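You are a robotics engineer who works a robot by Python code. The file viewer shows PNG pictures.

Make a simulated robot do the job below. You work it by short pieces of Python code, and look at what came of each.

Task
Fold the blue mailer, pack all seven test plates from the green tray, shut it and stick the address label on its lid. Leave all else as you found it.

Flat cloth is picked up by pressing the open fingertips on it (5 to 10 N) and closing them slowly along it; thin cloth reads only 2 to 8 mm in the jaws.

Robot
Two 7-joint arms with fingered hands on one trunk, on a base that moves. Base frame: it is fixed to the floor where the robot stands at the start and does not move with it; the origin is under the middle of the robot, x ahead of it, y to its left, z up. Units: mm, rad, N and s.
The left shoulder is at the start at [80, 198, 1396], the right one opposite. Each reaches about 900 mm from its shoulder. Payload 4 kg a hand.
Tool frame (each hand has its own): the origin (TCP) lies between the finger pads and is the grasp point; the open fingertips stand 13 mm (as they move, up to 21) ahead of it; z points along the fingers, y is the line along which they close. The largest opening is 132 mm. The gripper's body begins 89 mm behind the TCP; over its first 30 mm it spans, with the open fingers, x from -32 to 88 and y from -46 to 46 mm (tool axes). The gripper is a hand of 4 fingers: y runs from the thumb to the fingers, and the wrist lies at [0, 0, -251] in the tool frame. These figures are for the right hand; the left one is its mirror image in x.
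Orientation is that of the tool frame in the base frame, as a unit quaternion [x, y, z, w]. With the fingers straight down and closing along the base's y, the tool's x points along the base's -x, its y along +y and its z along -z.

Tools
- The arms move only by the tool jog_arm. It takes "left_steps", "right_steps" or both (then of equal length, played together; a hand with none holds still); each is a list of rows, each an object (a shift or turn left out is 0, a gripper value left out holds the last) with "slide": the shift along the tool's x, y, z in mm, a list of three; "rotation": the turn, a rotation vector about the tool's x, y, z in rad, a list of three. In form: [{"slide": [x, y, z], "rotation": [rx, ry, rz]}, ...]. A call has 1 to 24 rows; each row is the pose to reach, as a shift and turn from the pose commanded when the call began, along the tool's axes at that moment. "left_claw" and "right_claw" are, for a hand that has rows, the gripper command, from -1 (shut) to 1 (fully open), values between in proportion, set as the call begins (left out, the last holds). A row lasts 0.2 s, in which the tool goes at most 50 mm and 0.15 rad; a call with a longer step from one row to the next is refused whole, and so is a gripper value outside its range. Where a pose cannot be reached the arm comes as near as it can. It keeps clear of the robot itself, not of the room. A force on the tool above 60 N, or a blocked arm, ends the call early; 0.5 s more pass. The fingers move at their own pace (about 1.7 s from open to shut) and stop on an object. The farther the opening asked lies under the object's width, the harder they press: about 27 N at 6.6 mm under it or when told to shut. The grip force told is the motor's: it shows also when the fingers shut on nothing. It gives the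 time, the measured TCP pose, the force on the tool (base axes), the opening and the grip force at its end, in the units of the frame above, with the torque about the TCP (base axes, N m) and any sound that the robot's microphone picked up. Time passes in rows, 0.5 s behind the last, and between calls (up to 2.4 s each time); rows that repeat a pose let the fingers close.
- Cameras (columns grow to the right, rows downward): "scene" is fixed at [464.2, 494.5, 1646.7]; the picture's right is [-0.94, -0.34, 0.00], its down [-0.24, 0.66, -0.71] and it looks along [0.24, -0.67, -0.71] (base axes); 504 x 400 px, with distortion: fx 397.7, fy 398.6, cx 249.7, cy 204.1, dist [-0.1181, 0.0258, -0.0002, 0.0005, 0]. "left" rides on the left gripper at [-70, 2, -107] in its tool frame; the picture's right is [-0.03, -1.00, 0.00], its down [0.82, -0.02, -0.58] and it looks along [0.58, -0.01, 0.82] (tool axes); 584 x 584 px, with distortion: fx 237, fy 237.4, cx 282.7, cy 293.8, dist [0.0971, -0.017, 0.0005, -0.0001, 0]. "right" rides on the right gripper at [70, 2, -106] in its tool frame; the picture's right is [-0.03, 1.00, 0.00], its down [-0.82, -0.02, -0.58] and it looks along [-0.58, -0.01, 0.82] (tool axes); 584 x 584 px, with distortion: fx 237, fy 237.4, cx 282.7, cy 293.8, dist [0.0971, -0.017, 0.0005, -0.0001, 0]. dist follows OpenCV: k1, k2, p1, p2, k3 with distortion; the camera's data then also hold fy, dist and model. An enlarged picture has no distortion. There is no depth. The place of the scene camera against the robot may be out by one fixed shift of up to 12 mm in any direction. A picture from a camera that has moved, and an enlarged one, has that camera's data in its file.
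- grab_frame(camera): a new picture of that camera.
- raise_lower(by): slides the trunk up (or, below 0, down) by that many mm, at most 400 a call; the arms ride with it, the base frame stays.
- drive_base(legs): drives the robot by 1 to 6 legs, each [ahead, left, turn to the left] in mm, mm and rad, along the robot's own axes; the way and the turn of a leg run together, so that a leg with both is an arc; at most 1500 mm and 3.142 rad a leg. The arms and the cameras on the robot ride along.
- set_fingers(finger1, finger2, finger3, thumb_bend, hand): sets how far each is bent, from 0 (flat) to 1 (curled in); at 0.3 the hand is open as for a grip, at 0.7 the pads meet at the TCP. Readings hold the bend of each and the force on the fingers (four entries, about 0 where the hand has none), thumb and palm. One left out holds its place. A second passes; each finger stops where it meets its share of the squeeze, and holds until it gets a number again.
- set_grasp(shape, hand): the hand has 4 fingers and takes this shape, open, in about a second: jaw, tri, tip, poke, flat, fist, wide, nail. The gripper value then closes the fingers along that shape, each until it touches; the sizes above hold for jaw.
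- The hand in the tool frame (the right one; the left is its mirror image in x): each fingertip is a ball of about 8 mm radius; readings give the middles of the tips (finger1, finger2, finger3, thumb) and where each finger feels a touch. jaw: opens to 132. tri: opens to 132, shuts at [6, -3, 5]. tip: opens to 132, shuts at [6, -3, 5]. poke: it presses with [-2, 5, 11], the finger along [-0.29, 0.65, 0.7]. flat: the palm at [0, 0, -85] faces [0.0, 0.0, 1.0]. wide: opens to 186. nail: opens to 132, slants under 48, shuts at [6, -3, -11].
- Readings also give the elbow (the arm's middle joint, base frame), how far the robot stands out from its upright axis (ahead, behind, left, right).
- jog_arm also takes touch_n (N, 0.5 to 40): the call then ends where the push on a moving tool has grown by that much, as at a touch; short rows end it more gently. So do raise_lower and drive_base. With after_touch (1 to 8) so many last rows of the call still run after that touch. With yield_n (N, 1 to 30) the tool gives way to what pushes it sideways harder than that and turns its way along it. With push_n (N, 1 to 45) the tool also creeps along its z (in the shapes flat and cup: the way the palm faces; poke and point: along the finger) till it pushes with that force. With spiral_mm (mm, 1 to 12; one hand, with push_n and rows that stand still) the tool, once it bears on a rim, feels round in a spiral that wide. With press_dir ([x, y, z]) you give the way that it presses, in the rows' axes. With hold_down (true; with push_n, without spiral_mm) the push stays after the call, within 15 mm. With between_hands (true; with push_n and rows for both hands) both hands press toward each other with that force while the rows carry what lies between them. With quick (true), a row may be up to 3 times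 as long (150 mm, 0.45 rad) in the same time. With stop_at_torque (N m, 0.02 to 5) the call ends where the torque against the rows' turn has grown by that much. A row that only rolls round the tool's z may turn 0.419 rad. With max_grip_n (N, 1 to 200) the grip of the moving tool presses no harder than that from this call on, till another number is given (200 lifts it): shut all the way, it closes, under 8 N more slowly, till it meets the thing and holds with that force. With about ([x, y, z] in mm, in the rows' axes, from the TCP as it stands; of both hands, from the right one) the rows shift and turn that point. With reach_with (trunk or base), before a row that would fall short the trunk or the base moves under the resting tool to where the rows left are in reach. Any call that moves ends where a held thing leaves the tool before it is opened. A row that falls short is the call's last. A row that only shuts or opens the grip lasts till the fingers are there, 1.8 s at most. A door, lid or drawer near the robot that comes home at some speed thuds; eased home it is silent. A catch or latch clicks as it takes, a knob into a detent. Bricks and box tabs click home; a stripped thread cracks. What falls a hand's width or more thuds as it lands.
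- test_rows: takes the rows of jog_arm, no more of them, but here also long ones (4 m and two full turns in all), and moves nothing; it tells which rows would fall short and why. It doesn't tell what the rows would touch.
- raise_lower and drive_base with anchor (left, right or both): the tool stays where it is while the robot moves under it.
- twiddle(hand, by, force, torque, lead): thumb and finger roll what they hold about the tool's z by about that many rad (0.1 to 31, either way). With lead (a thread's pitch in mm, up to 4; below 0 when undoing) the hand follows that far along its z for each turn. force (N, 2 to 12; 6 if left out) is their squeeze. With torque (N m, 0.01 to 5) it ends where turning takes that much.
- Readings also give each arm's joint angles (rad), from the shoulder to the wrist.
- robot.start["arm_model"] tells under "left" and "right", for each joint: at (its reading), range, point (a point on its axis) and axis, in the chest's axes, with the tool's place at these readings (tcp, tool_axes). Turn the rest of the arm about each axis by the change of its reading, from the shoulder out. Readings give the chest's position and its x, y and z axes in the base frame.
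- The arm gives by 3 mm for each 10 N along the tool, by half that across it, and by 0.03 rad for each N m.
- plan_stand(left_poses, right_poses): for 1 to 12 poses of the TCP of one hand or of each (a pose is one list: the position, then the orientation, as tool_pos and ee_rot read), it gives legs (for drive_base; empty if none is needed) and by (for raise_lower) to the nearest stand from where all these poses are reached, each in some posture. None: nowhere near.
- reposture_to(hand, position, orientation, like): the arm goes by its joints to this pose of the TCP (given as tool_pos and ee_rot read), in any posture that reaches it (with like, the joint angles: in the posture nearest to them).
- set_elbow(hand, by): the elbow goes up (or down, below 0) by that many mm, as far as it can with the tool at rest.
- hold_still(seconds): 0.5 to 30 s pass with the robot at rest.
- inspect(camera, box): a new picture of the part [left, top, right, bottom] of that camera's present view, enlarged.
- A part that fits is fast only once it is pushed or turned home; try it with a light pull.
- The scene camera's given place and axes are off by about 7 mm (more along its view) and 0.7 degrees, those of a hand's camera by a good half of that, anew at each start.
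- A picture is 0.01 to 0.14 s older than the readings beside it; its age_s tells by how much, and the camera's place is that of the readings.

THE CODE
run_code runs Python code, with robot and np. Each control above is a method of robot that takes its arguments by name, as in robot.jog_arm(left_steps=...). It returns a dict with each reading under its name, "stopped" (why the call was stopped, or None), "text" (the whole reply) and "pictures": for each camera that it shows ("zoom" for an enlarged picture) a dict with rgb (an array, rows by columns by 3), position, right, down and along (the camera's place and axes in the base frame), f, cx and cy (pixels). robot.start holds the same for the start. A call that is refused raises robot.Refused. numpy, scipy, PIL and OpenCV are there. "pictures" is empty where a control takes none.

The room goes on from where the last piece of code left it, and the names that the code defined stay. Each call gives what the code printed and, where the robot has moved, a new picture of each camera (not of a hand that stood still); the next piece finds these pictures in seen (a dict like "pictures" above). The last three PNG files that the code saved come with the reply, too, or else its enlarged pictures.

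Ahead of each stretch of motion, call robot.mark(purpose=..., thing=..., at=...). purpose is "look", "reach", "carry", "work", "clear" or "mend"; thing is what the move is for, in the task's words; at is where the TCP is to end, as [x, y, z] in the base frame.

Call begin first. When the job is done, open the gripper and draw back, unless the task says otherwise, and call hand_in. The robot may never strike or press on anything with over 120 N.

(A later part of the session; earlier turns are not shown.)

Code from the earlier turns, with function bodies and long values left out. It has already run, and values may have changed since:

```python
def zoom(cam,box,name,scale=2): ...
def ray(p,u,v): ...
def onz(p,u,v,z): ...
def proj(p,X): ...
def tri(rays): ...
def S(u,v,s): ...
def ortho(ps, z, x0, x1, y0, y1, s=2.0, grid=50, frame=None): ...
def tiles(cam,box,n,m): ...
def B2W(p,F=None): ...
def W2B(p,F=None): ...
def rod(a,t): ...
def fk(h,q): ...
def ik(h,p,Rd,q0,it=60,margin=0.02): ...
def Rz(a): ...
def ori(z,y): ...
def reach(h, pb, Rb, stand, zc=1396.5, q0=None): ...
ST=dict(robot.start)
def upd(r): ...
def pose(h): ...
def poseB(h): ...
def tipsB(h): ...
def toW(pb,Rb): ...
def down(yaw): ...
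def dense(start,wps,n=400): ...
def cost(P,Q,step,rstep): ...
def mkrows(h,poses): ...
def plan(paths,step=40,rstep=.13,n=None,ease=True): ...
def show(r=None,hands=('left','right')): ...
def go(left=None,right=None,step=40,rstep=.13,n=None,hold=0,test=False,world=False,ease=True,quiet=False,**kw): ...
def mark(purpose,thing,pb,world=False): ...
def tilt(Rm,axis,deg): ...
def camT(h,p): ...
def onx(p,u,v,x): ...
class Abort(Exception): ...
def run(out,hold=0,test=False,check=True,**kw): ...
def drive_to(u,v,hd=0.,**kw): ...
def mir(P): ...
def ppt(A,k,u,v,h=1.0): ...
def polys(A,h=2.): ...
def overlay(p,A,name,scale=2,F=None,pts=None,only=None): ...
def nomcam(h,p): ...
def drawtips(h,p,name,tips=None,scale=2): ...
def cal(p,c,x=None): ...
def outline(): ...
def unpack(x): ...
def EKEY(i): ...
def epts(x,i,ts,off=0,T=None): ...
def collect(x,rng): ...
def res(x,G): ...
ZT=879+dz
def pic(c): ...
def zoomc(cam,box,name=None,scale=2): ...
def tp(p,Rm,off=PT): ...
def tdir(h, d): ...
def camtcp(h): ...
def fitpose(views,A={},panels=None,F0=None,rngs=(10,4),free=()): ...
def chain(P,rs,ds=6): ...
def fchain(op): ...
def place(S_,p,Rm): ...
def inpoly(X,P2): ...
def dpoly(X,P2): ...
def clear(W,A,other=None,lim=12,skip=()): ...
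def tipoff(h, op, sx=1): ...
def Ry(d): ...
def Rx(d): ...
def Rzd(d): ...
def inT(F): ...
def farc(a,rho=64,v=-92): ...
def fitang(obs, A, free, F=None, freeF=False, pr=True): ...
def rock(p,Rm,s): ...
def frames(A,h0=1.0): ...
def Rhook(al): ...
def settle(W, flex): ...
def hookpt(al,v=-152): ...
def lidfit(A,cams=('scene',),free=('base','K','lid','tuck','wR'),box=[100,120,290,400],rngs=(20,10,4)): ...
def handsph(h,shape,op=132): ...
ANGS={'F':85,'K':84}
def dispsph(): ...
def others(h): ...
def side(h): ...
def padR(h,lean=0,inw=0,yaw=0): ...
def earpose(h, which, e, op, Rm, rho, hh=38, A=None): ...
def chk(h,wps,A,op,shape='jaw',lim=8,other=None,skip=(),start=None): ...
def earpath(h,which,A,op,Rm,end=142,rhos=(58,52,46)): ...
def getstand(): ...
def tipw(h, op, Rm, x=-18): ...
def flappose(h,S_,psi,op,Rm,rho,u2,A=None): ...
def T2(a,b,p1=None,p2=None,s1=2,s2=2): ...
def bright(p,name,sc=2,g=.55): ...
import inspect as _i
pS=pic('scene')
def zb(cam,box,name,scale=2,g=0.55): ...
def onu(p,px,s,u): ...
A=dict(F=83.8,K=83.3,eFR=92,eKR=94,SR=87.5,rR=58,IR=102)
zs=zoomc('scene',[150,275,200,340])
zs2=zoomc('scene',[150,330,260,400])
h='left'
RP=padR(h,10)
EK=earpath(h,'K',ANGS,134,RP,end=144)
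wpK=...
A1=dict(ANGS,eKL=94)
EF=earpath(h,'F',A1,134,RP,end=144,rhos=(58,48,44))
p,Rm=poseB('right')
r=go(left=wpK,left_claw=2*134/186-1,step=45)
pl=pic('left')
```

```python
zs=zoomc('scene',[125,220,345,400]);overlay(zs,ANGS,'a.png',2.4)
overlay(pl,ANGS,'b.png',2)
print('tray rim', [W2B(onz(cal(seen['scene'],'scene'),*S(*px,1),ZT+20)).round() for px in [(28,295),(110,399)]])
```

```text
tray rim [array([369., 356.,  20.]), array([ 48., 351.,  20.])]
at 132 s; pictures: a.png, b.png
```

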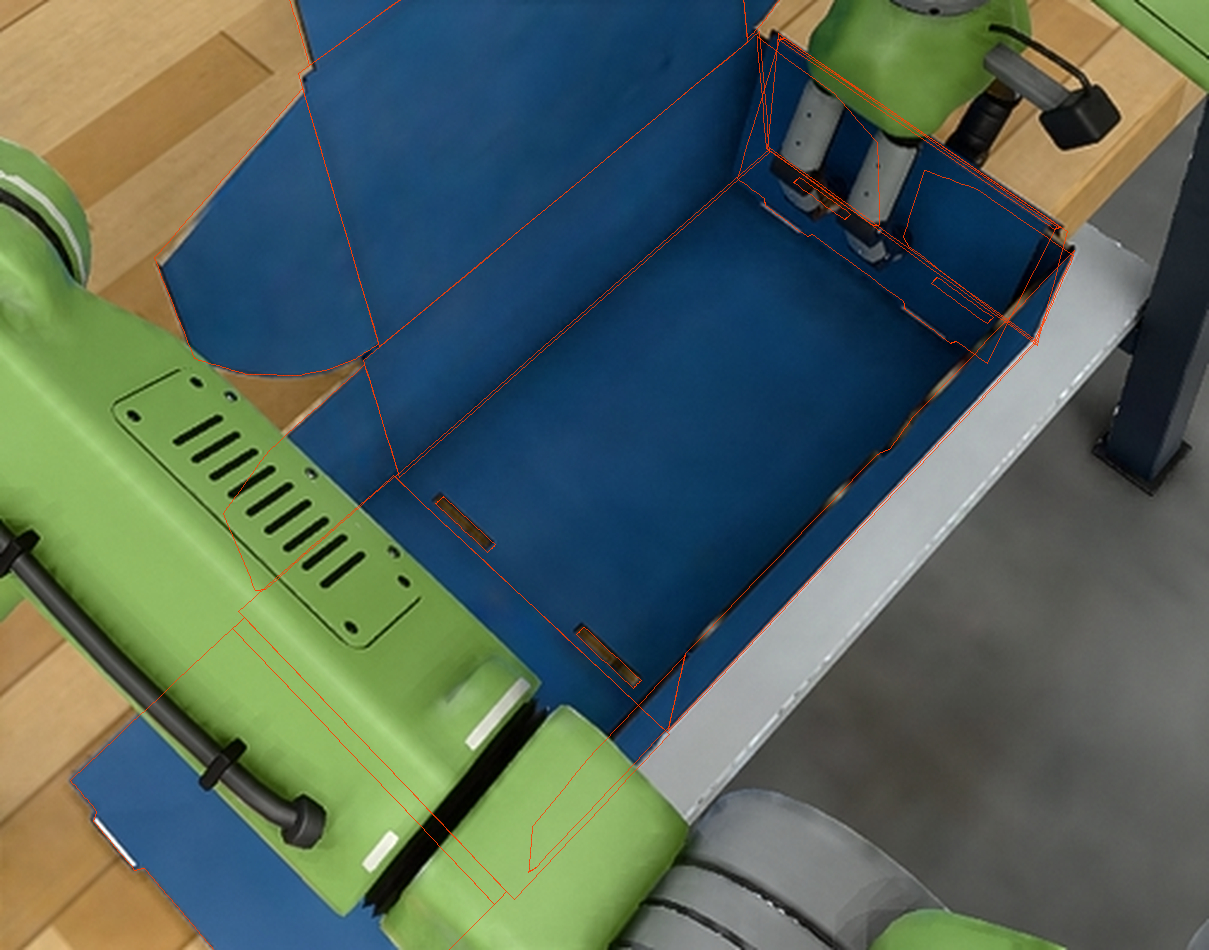

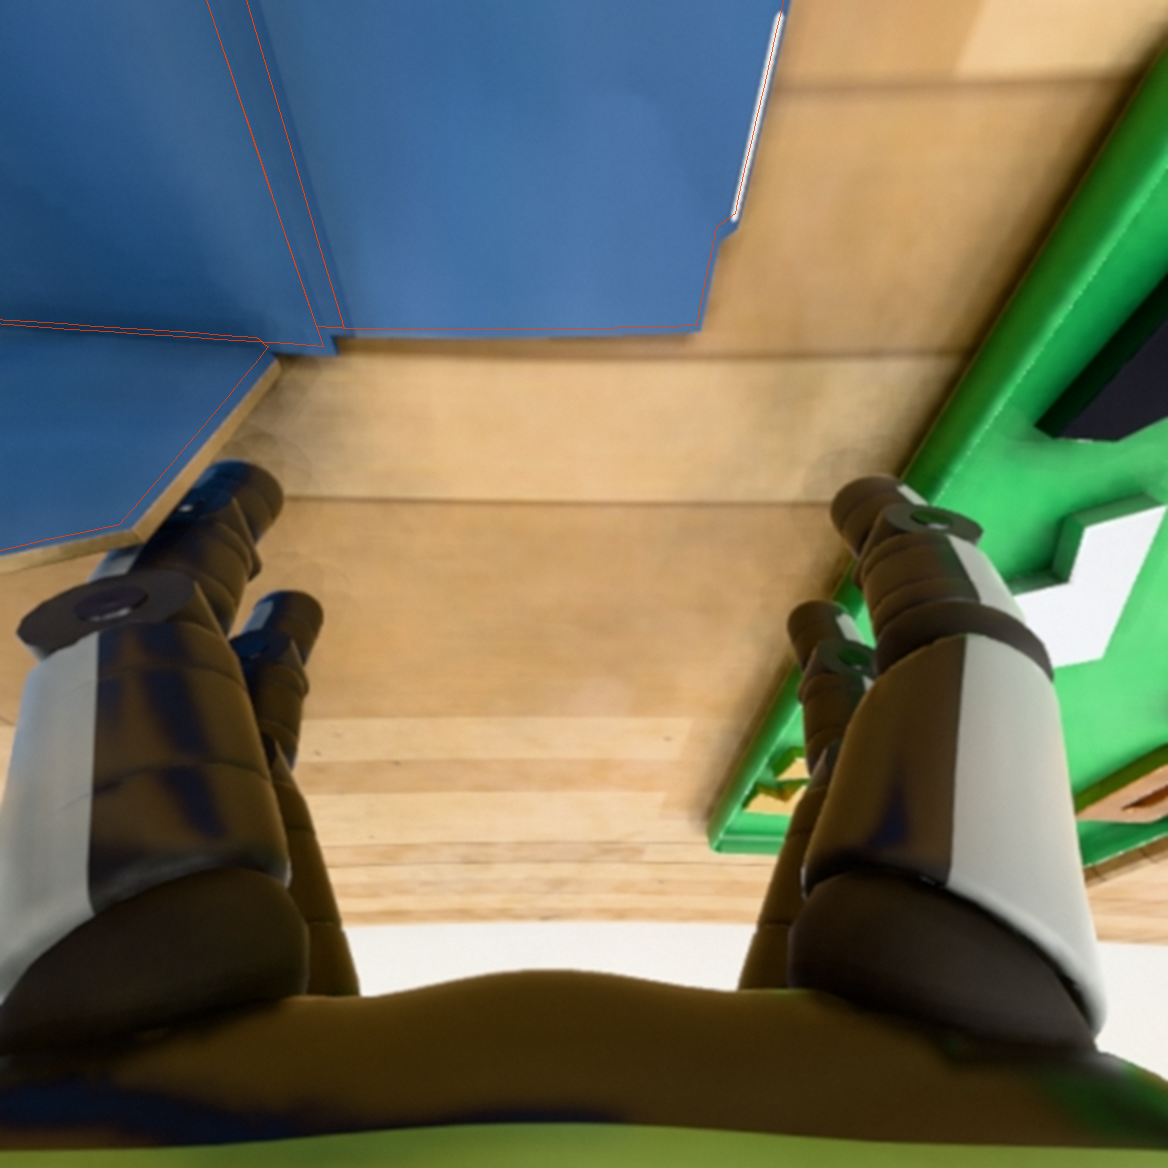

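```python
EK=earpath(h,'K',ANGS,134,RP,end=142)
mark('work','left rear ear of the blue mailer',EK[-1][0])
r=go(left=EK,step=20)
print(poseB('right')[0].round(1),ST['right_finger forces'])
wpF=[((12,185,48),RP),((0,235,52),RP),((-35,284,56),RP),((-85,290,54),RP),((-117,282,48),RP),((-117,256,39),RP)]
chk(h,wpF[2:],dict(ANGS,eKL=94),134,start=(np.array([0,235,52.]),RP))
mark('reach','left front ear of the blue mailer',wpF[-1][0])
r=go(left=wpF,step=42)
pl=pic('left');overlay(pl,dict(ANGS,eKL=94),'b.png',2)
zs=zoomc('scene',[125,220,345,400]);overlay(zs,dict(ANGS,eKL=94),'a.png',2.4)
```

```text
stopped: None | t 134.1
  > left joints allow a turn about the tool's z of: [4.014, -2.094]
left B [ 27.6 163.3  44.4] z [ 0.17 -0.   -0.99] y [ 0. -1.  0.] F [-1.   2.2  0.8] open 132.2 ff [0.0, 1.9, 0.0, 0.1, 0.0, 0.0] q [-0.14 -0.11  0.44  1.66  2.26  2.32  0.86]
[   2.9 -114.8   47.2] [15.9, 16.9, 16.8, 0.0, 13.4, 0.0]
closest: {'f2-eFL': (6, [-117.0, 264.0, 42.0])}
stopped: None | t 135.9
  > left joints allow a turn about the tool's z of: [1.222, -2.443]
left B [-116.7  252.4   42.8] z [ 0.18  0.   -0.98] y [ 0. -1. -0.] F [ 0.4 -0.2  1. ] open 132.7 ff [0.1, 0.0, 0.0, 0.0, 0.0, 0.0] q [ 0.18 -0.59  0.46  2.1   2.35  2.26  0.6 ]
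at 136 s; pictures: scene, left, b.png, a.png
```

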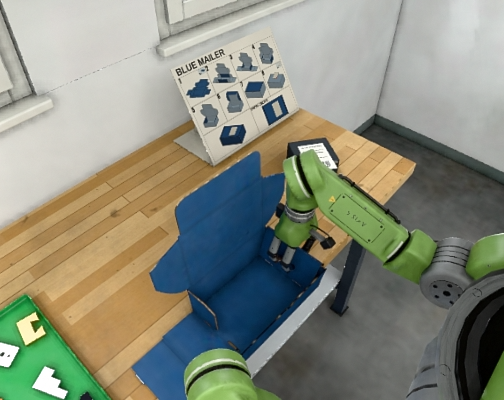

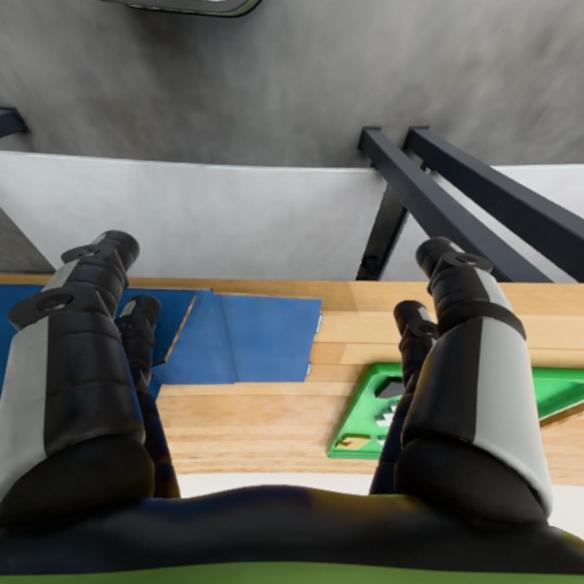

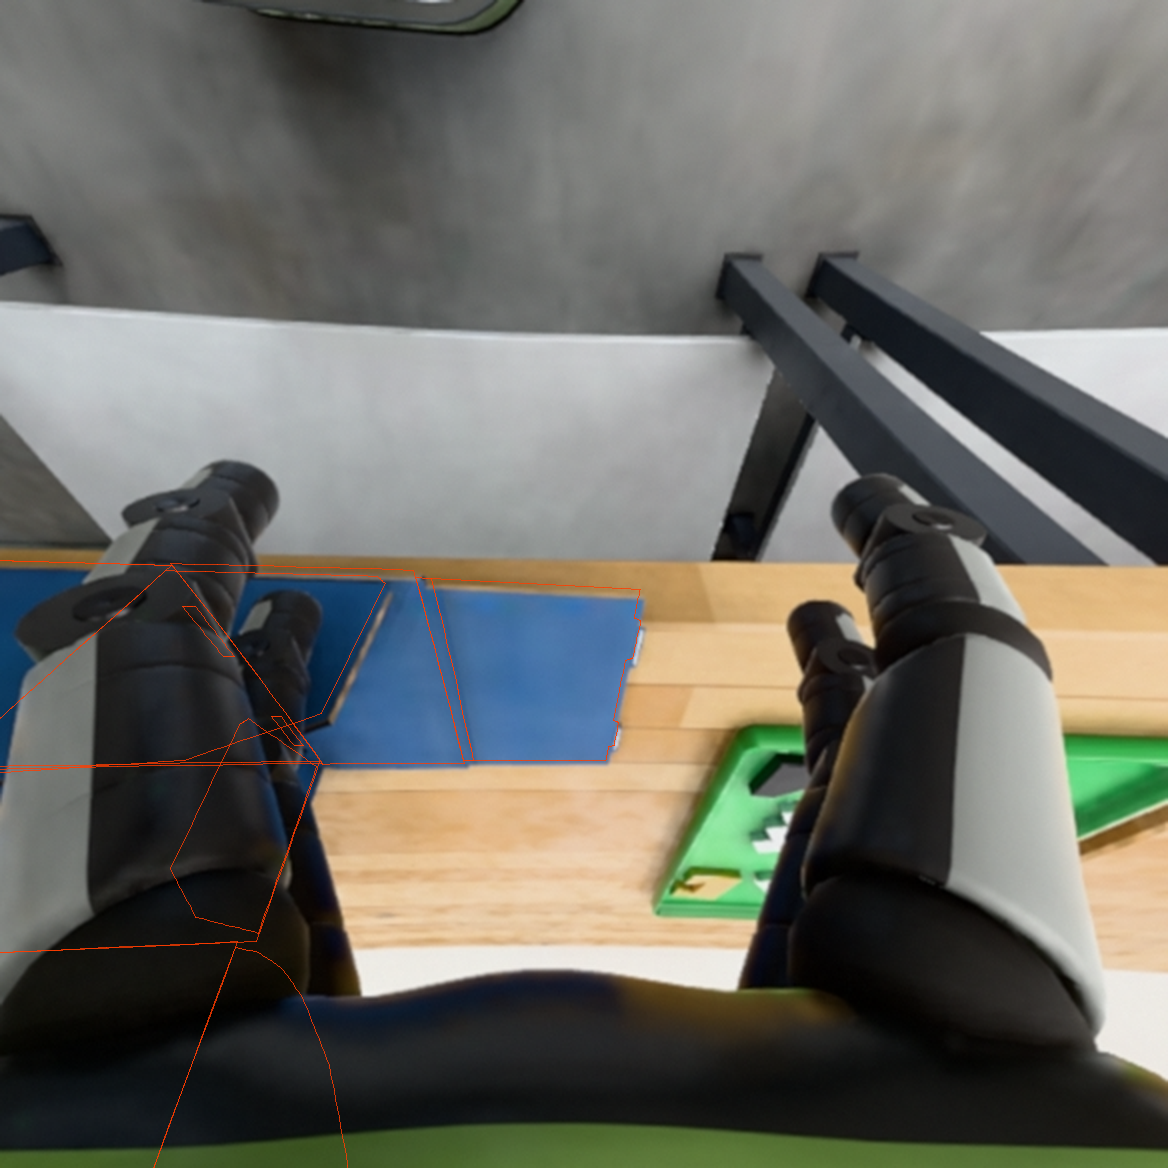

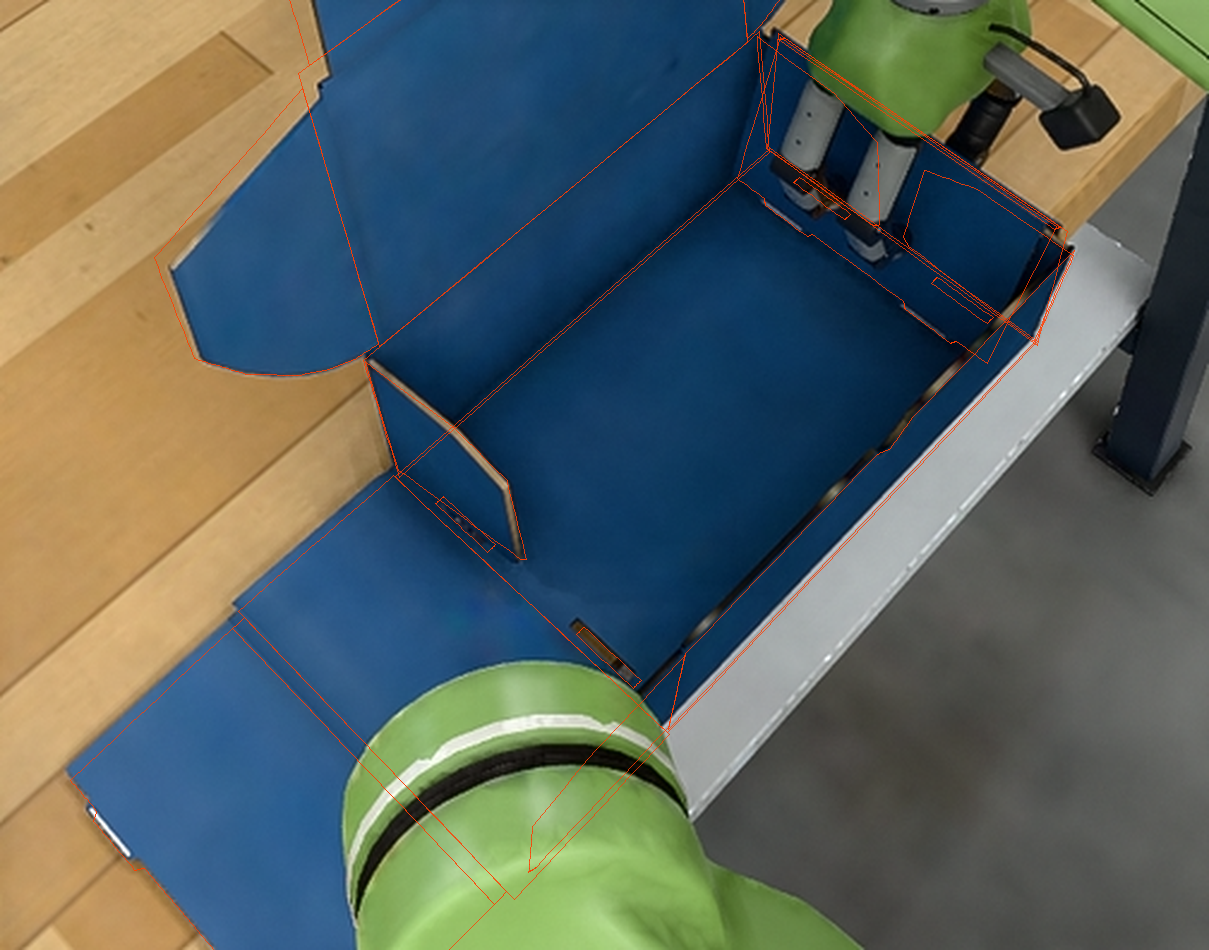

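```python
ANGS.update(eKL=93,lid=3.5)
EF=[(p+[2,0,0],Rm) for p,Rm in earpath(h,'F',ANGS,134,RP,end=144,rhos=(58,48,44))]
mark('work','left front ear of the blue mailer',EF[-1][0])
r=go(left=EF,step=20)
print(poseB('right')[0].round(1),ST['right_finger forces'])
zs=zoomc('scene',[125,220,345,400]);overlay(zs,dict(ANGS,eFL=144),'a.png',2.4)
pl=pic('left');overlay(pl,dict(ANGS,eFL=144),'b.png',2)
```

```text
stopped: None | t 138.2
  > left joints allow a turn about the tool's z of: [4.014, -2.269]
left B [-27.4 168.3  47.1] z [ 0.17 -0.   -0.98] y [ 0. -1.  0.] F [ 0.6  1.6 -0.8] open 131.0 ff [1.6, 0.0, 0.1, 0.1, 0.0, 0.0] q [-0.15 -0.3   0.48  1.84  2.23  2.36  0.83]
[   3.6 -113.9   46.9] [15.7, 17.1, 17.0, 0.0, 14.2, 0.0]
at 138 s; pictures: scene, left, a.png, b.png
```

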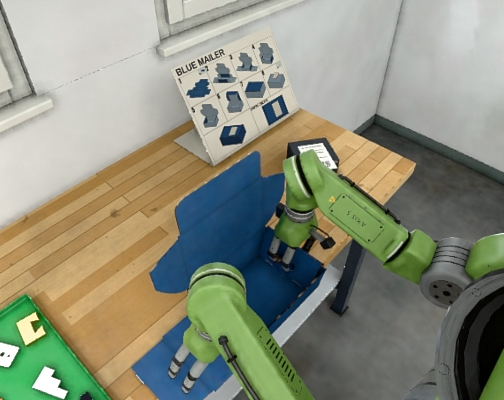

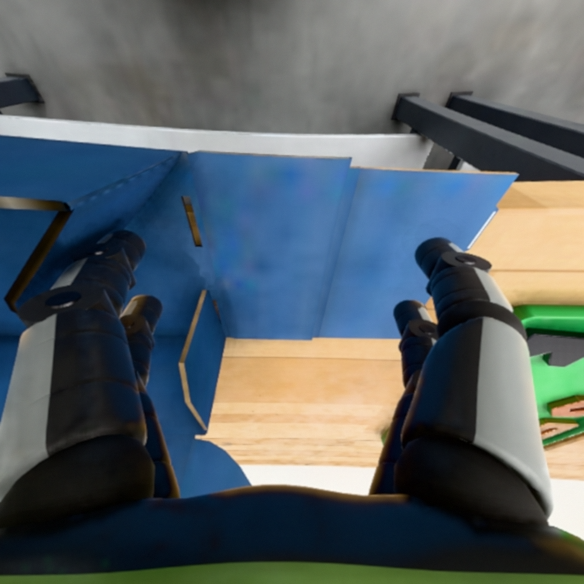

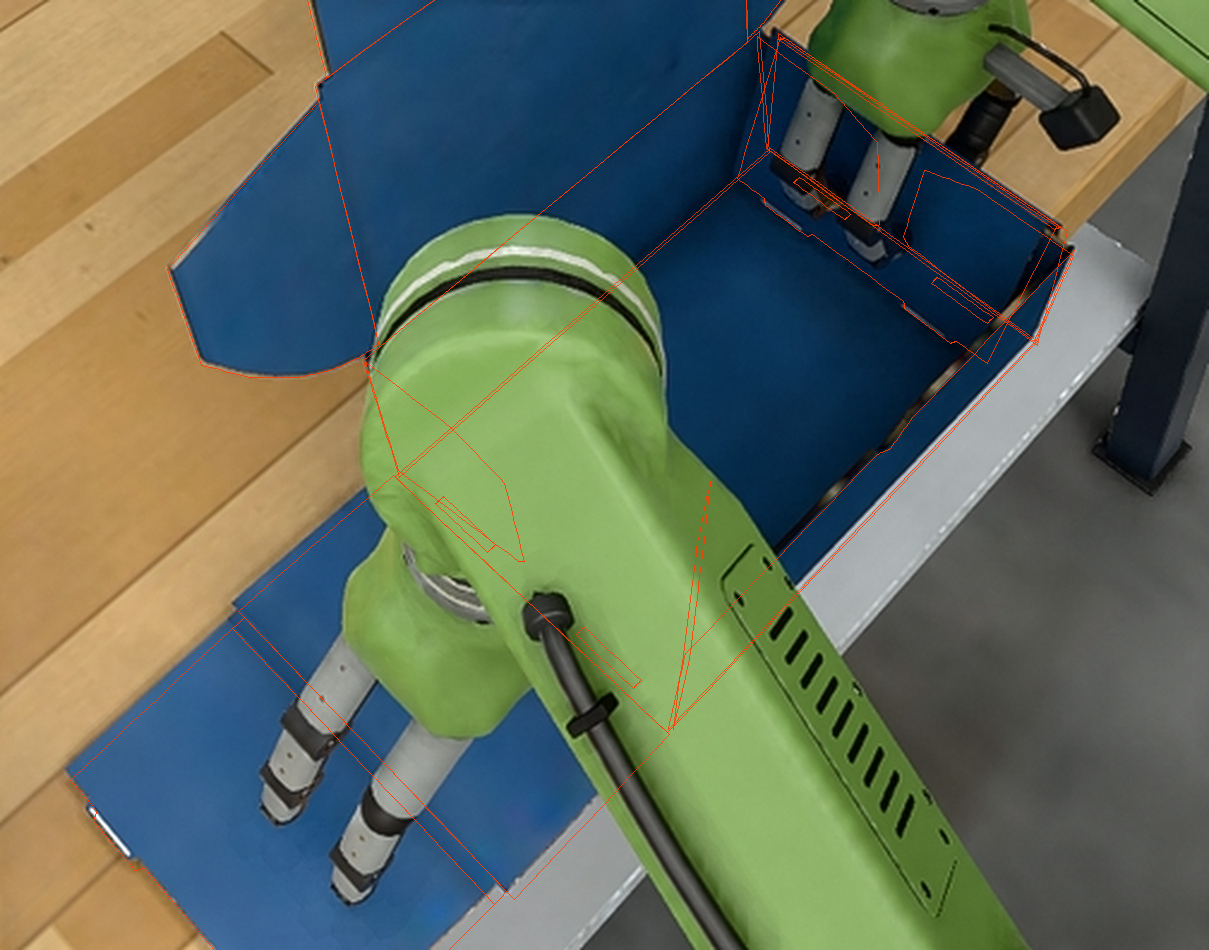

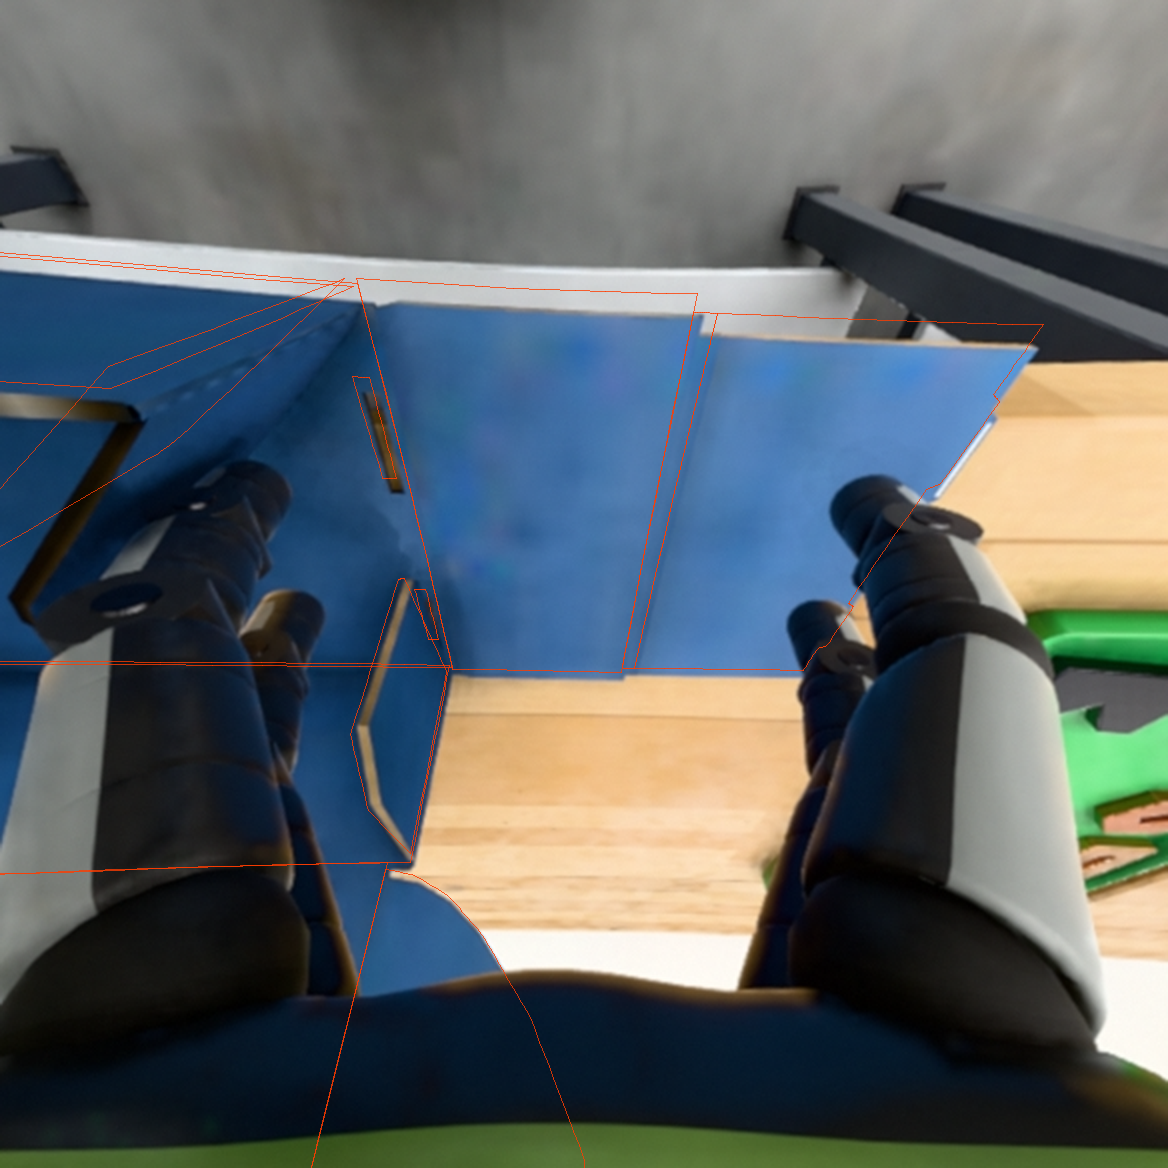

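```python
obs=[(pl,(702,314),2,'SL',(-79.9,201.3,2)),(pl,(1038,349),2,'IL',(-73,286.2,2)),(pl,(624,679),2,'SL',(79.9,201.3,2)),(pl,(802,676),2,'IL',(73,286.2,2)),
(zs,(67,772),2.4,'IL',(73,286.2,2)),(zs,(232,604),2.4,'SL',(79.9,201.3,2)),(zs,(1074,246),2.4,'F',(-158.9,-117.9,1)),
(pl,(132,412),2,'F',(-158.9,117.9,1)),(pl,(20,598),2,'eFL',(-153.9,166.8,1)),(pl,(366,727),2,'eKL',(141.1,192.4,1)),(pl,(376,805),2,'eKL',(153.9,166.8,1)),(pl,(412,858),2,'K',(159.9,117.9,1))]
a,f=fitang(obs,dict(ANGS,eFL=140),['F','K','eFL','eKL'],freeF=True)
overlay(pl,a,'b.png',2,F=f);print(inT(f))
```

```text
{'F': 83.6, 'K': 85.8, 'eFL': 137.1, 'eKL': 92.0} res [1.2 1.6 1.7 0.6 1.4 0.4 2.2 0.4 1.1 0.4 0.6 2. ] [ 3.1 -0.7 -4.5]
table frame [46.8 72.5] -0.74
None
at 138 s; pictures: b.png
```

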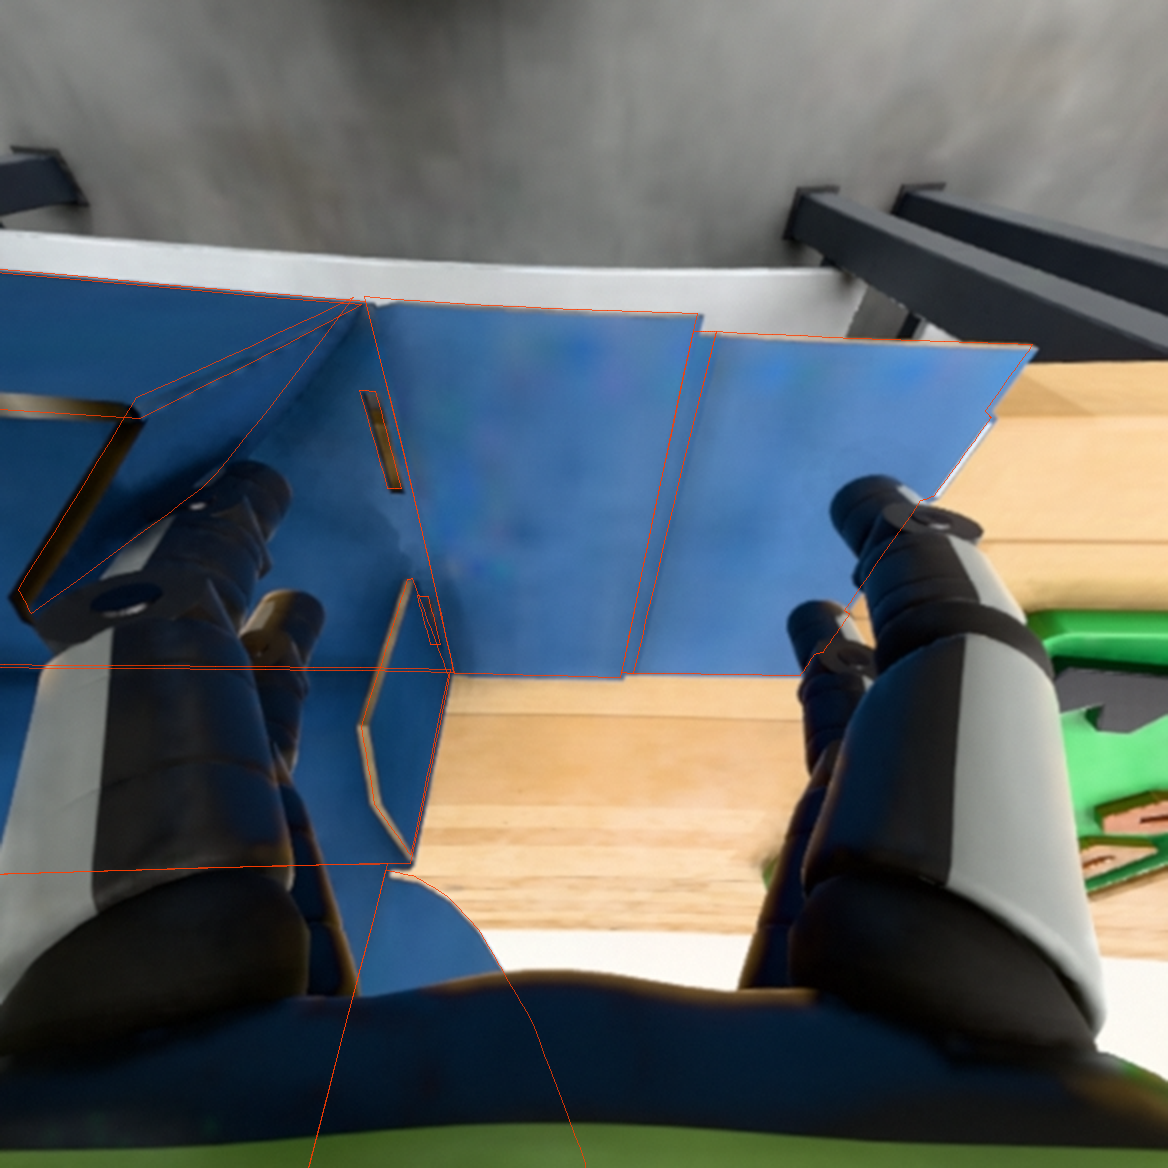

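```python
BF=f;ANGS.update(F=83.6,K=84.5,eKL=92,eFL=92)
p,Rm=poseB('left');print(p.round(1))
R2=padR('left',2)
w=[(p+[-4,-3.2,0],RP),(p+[8,-19,1],padR('left',7)),(p+[23,-38,2],padR('left',4)),(np.array([0,122,50.]),R2)]
mark('work','left front ear of the blue mailer',w[-1][0])
r=go(left=w,step=14,rstep=.05)
zs=zoomc('scene',[125,220,345,400]);overlay(zs,ANGS,'a.png',2.4)
pl=pic('left');overlay(pl,ANGS,'b.png',2)
```

```text
[-31.3 167.6  47.1]
stopped: None | t 140.4
  > left joints allow a turn about the tool's z of: [4.014, -2.443]
left B [  0.2 121.1  51.2] z [ 0.03 -0.   -1.  ] y [-0.01 -1.    0.  ] F [0.1 0.8 0.1] open 131.5 ff [0.0, 0.0, 0.0, 0.0, 0.1, 0.0] q [-0.24 -0.1   0.54  1.55  2.09  2.57  0.76]
at 140 s; pictures: scene, left, a.png, b.png
```

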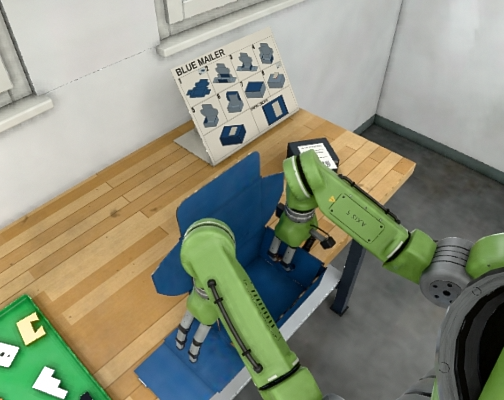

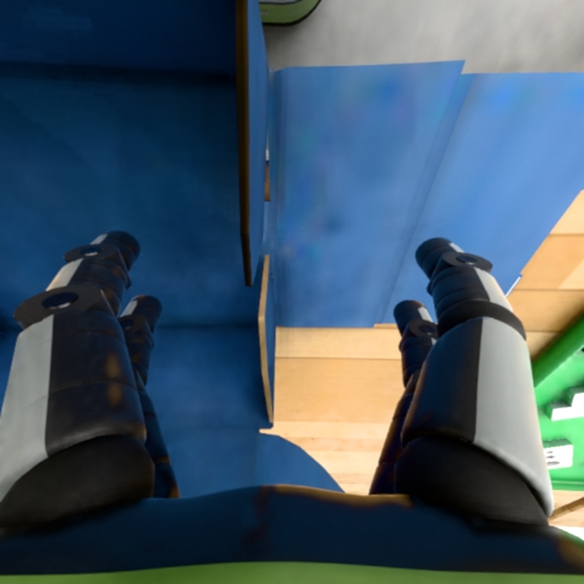

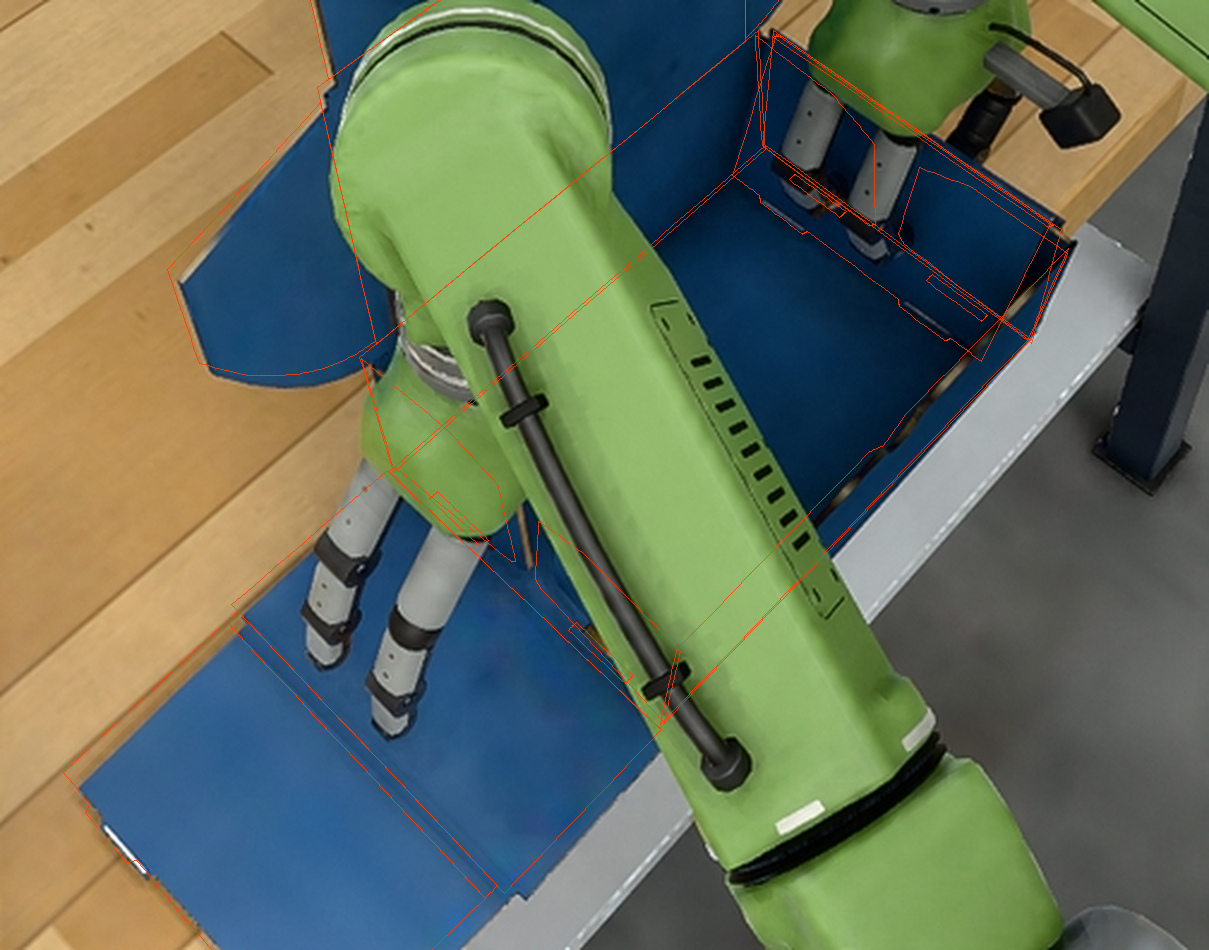

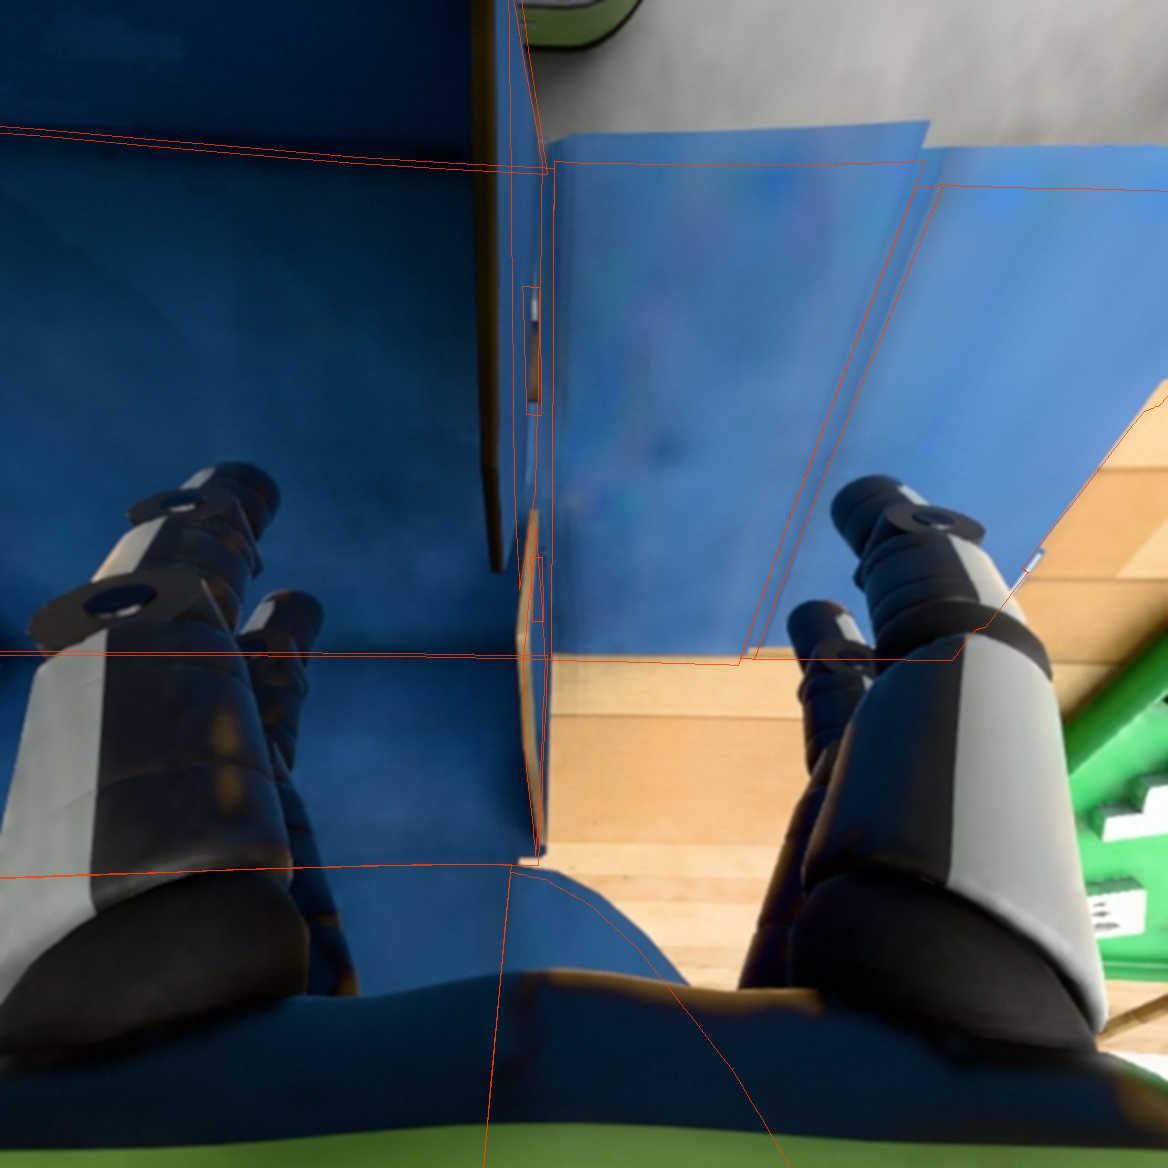

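```python
obs=[(pl,(930,121),2,'SL',(-79.9,201.3,2)),(zs,(78,790),2.4,'IL',(73,286.2,2)),(zs,(242,618),2.4,'SL',(79.9,201.3,2)),(zs,(528,895),2.4,'SL',(-79.9,201.3,2)),(zs,(1074,243),2.4,'F',(-158.9,-117.9,1)),(zs,(772,32),2.4,'SR',(79.9,-201.3,1)),
(pl,(490,466),2,'eFL',(-153.9,166.8,1)),(pl,(497,571),2,'eFL',(-141.1,192.4,1)),(pl,(523,636),2,'eKL',(141.1,192.4,1)),(pl,(533,512),2,'eKL',(85.8,192.4,1)),(pl,(543,853),2,'K',(159.9,117.9,1)),(zs,(528,568),2.4,'eKL',(85.8,192.4,1)),(zs,(904,303),2.4,'IR',(-28.6,-289.1,0)),(zs,(949,336),2.4,'IR',(-54.3,-289.1,0)),(zs,(762,202),2.4,'IR',(54.3,-289.1,0))]
a,f=fitang(obs,ANGS,['F','K','eFL','eKL','IR'],freeF=True)
overlay(pl,a,'b.png',2,F=f);overlay(zs,a,'a.png',2.4,F=f);inT(f)
for k,s_ in(('eFL',-1),('eKL',1)): print(k,W2B(B2W(ppt(a,k,s_*(79+42),192.4),f),f).round(1))
print(W2B(pose('left')[0],f).round(1),W2B(pose('right')[0],f).round(1),ST['right_opening'],ST['right_finger forces'])
```

```text
{'F': 83.9, 'K': 86.0, 'eFL': 94.8, 'eKL': 92.5, 'IR': 104.1} res [1.2 0.6 0.3 2.  0.5 1.3 0.6 0.3 0.9 0.6 1.  1.  0.3 0.3 0.1] [-2.4 -0.5 24.4]
table frame [44.8 71.1] 0.66
eFL [ -9.6 111.7  50.7]
eKL [  7.7 114.6  48.2]
[  5.1 122.4  51.2] [  -0.3 -113.1   48.2] 27.0 [15.2, 17.1, 16.3, 0.0, 14.6, 0.0]
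at 140 s; pictures: b.png, a.png
```

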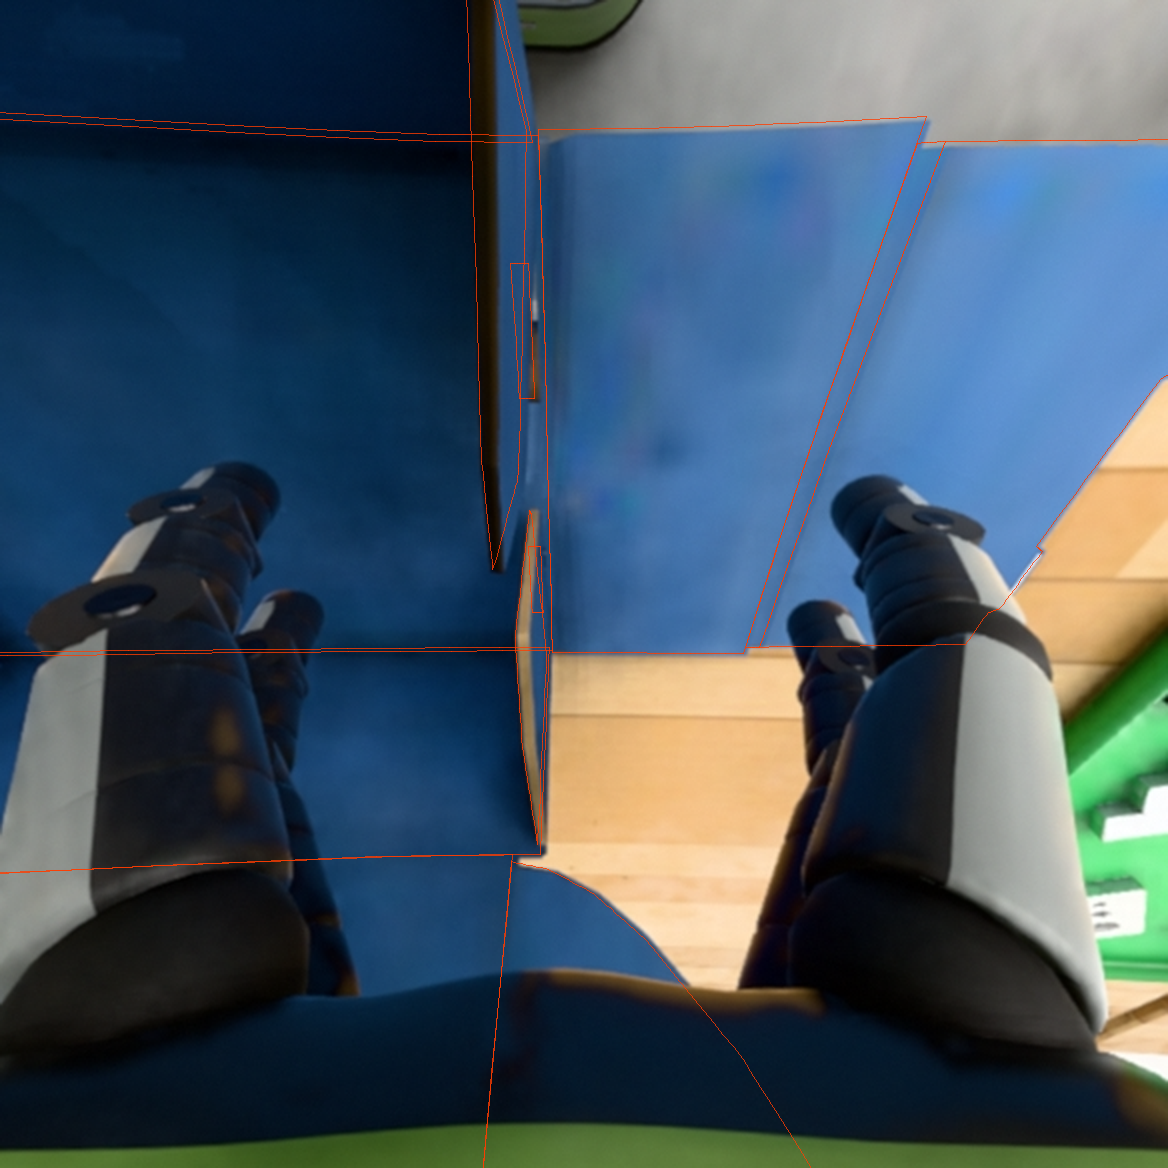

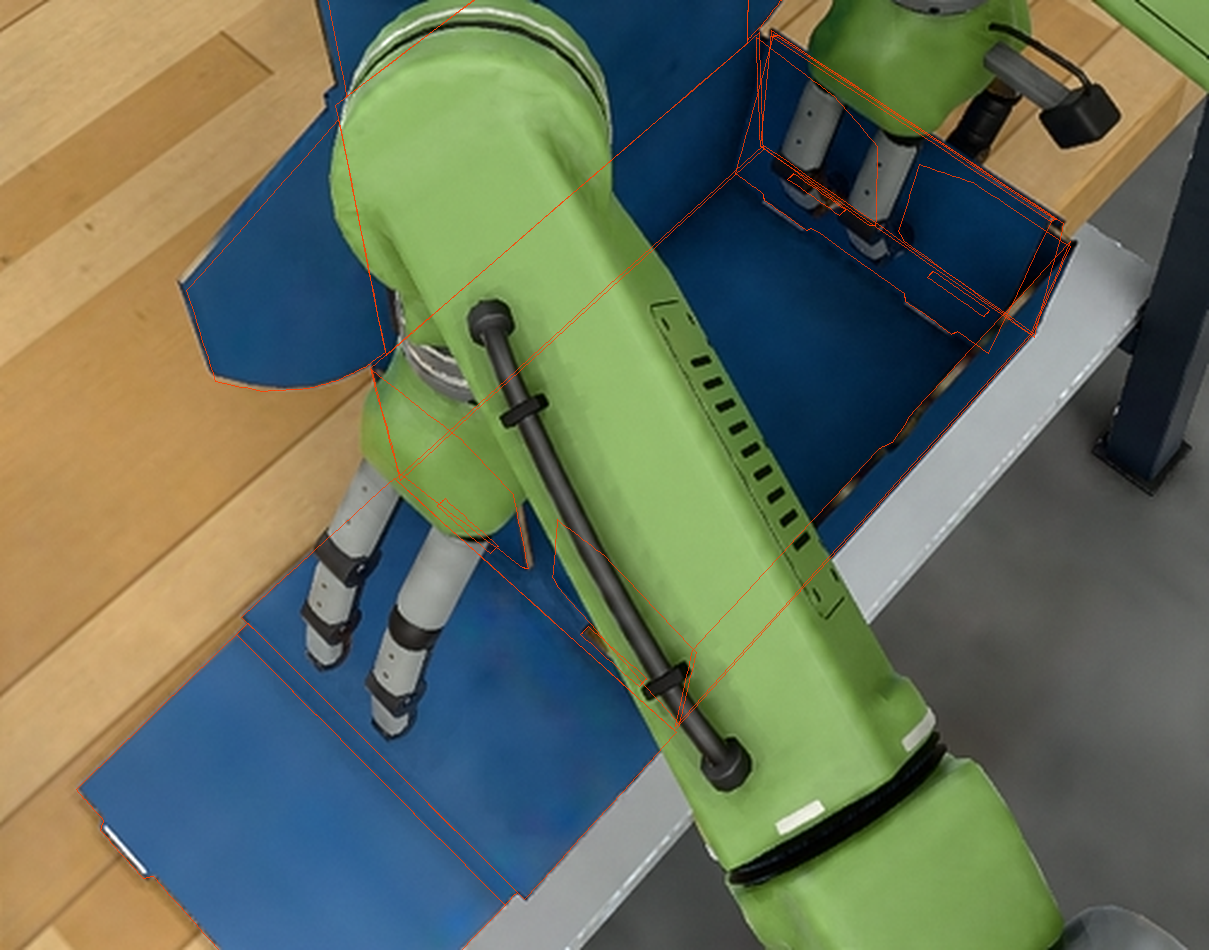

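```python
BF=f;ANGS.update(a)
mark('reach','left ears of the blue mailer',(0,115,52))
r=go(left=[((0.5,115,52),padR('left',1))],step=4,hold=5,left_claw=-1,max_grip_n=12)
print(ST['left_touch'])
mark('work','left ears of the blue mailer: press the walls upright',(0,115,42))
r=upd(robot.jog_arm(left_steps=[{'slide':[0,0,1.5*i]} for i in (1,2,3,4,4,4)],push_n=10,hold_down=True));show(r)
zs=zoomc('scene',[125,220,345,400]);overlay(zs,dict(ANGS,F=90,K=90),'a.png',2.4)
pr_=pic('right');bright(pr_,'b.png')
```

```text
stopped: None | t 142.7
  > left joints allow a turn about the tool's z of: [4.189, -2.443]
left B [  0.5 114.3  50.1] z [ 0.02 -0.   -1.  ] y [ 0. -1.  0.] F [-0.  -0.4  0.5] open 84.4 ff [0.1, 0.0, 0.0, 0.1, 0.0, 0.1] q [-0.26 -0.1   0.55  1.55  2.07  2.6   0.79]
[[-22.7, 80.6, 3.8], None, None, None]
stopped: None | t 144.8
  > left joints allow a turn about the tool's z of: [4.189, -2.094]
left B [ -0.3 114.4  20.9] z [ 0.02 -0.   -1.  ] y [ 0. -1.  0.] F [-0.5  1.6  0.5] open 19.4 ff [0.0, 0.0, 0.1, 0.0, 0.1, 0.0] q [-0.26 -0.07  0.43  1.56  2.19  2.45  0.92]
right B [  -0.3 -113.2   48.1] z [ 0.05  0.   -1.  ] y [0.02 1.   0.  ] F [-2.4 -0.1 15.7] open 27.2 ff [15.1, 17.4, 16.1, 0.0, 15.1, 0.0] q [-0.18 -0.2   0.68  1.47  2.17  2.47  0.78]
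at 146 s; pictures: scene, left, a.png, b.png
```

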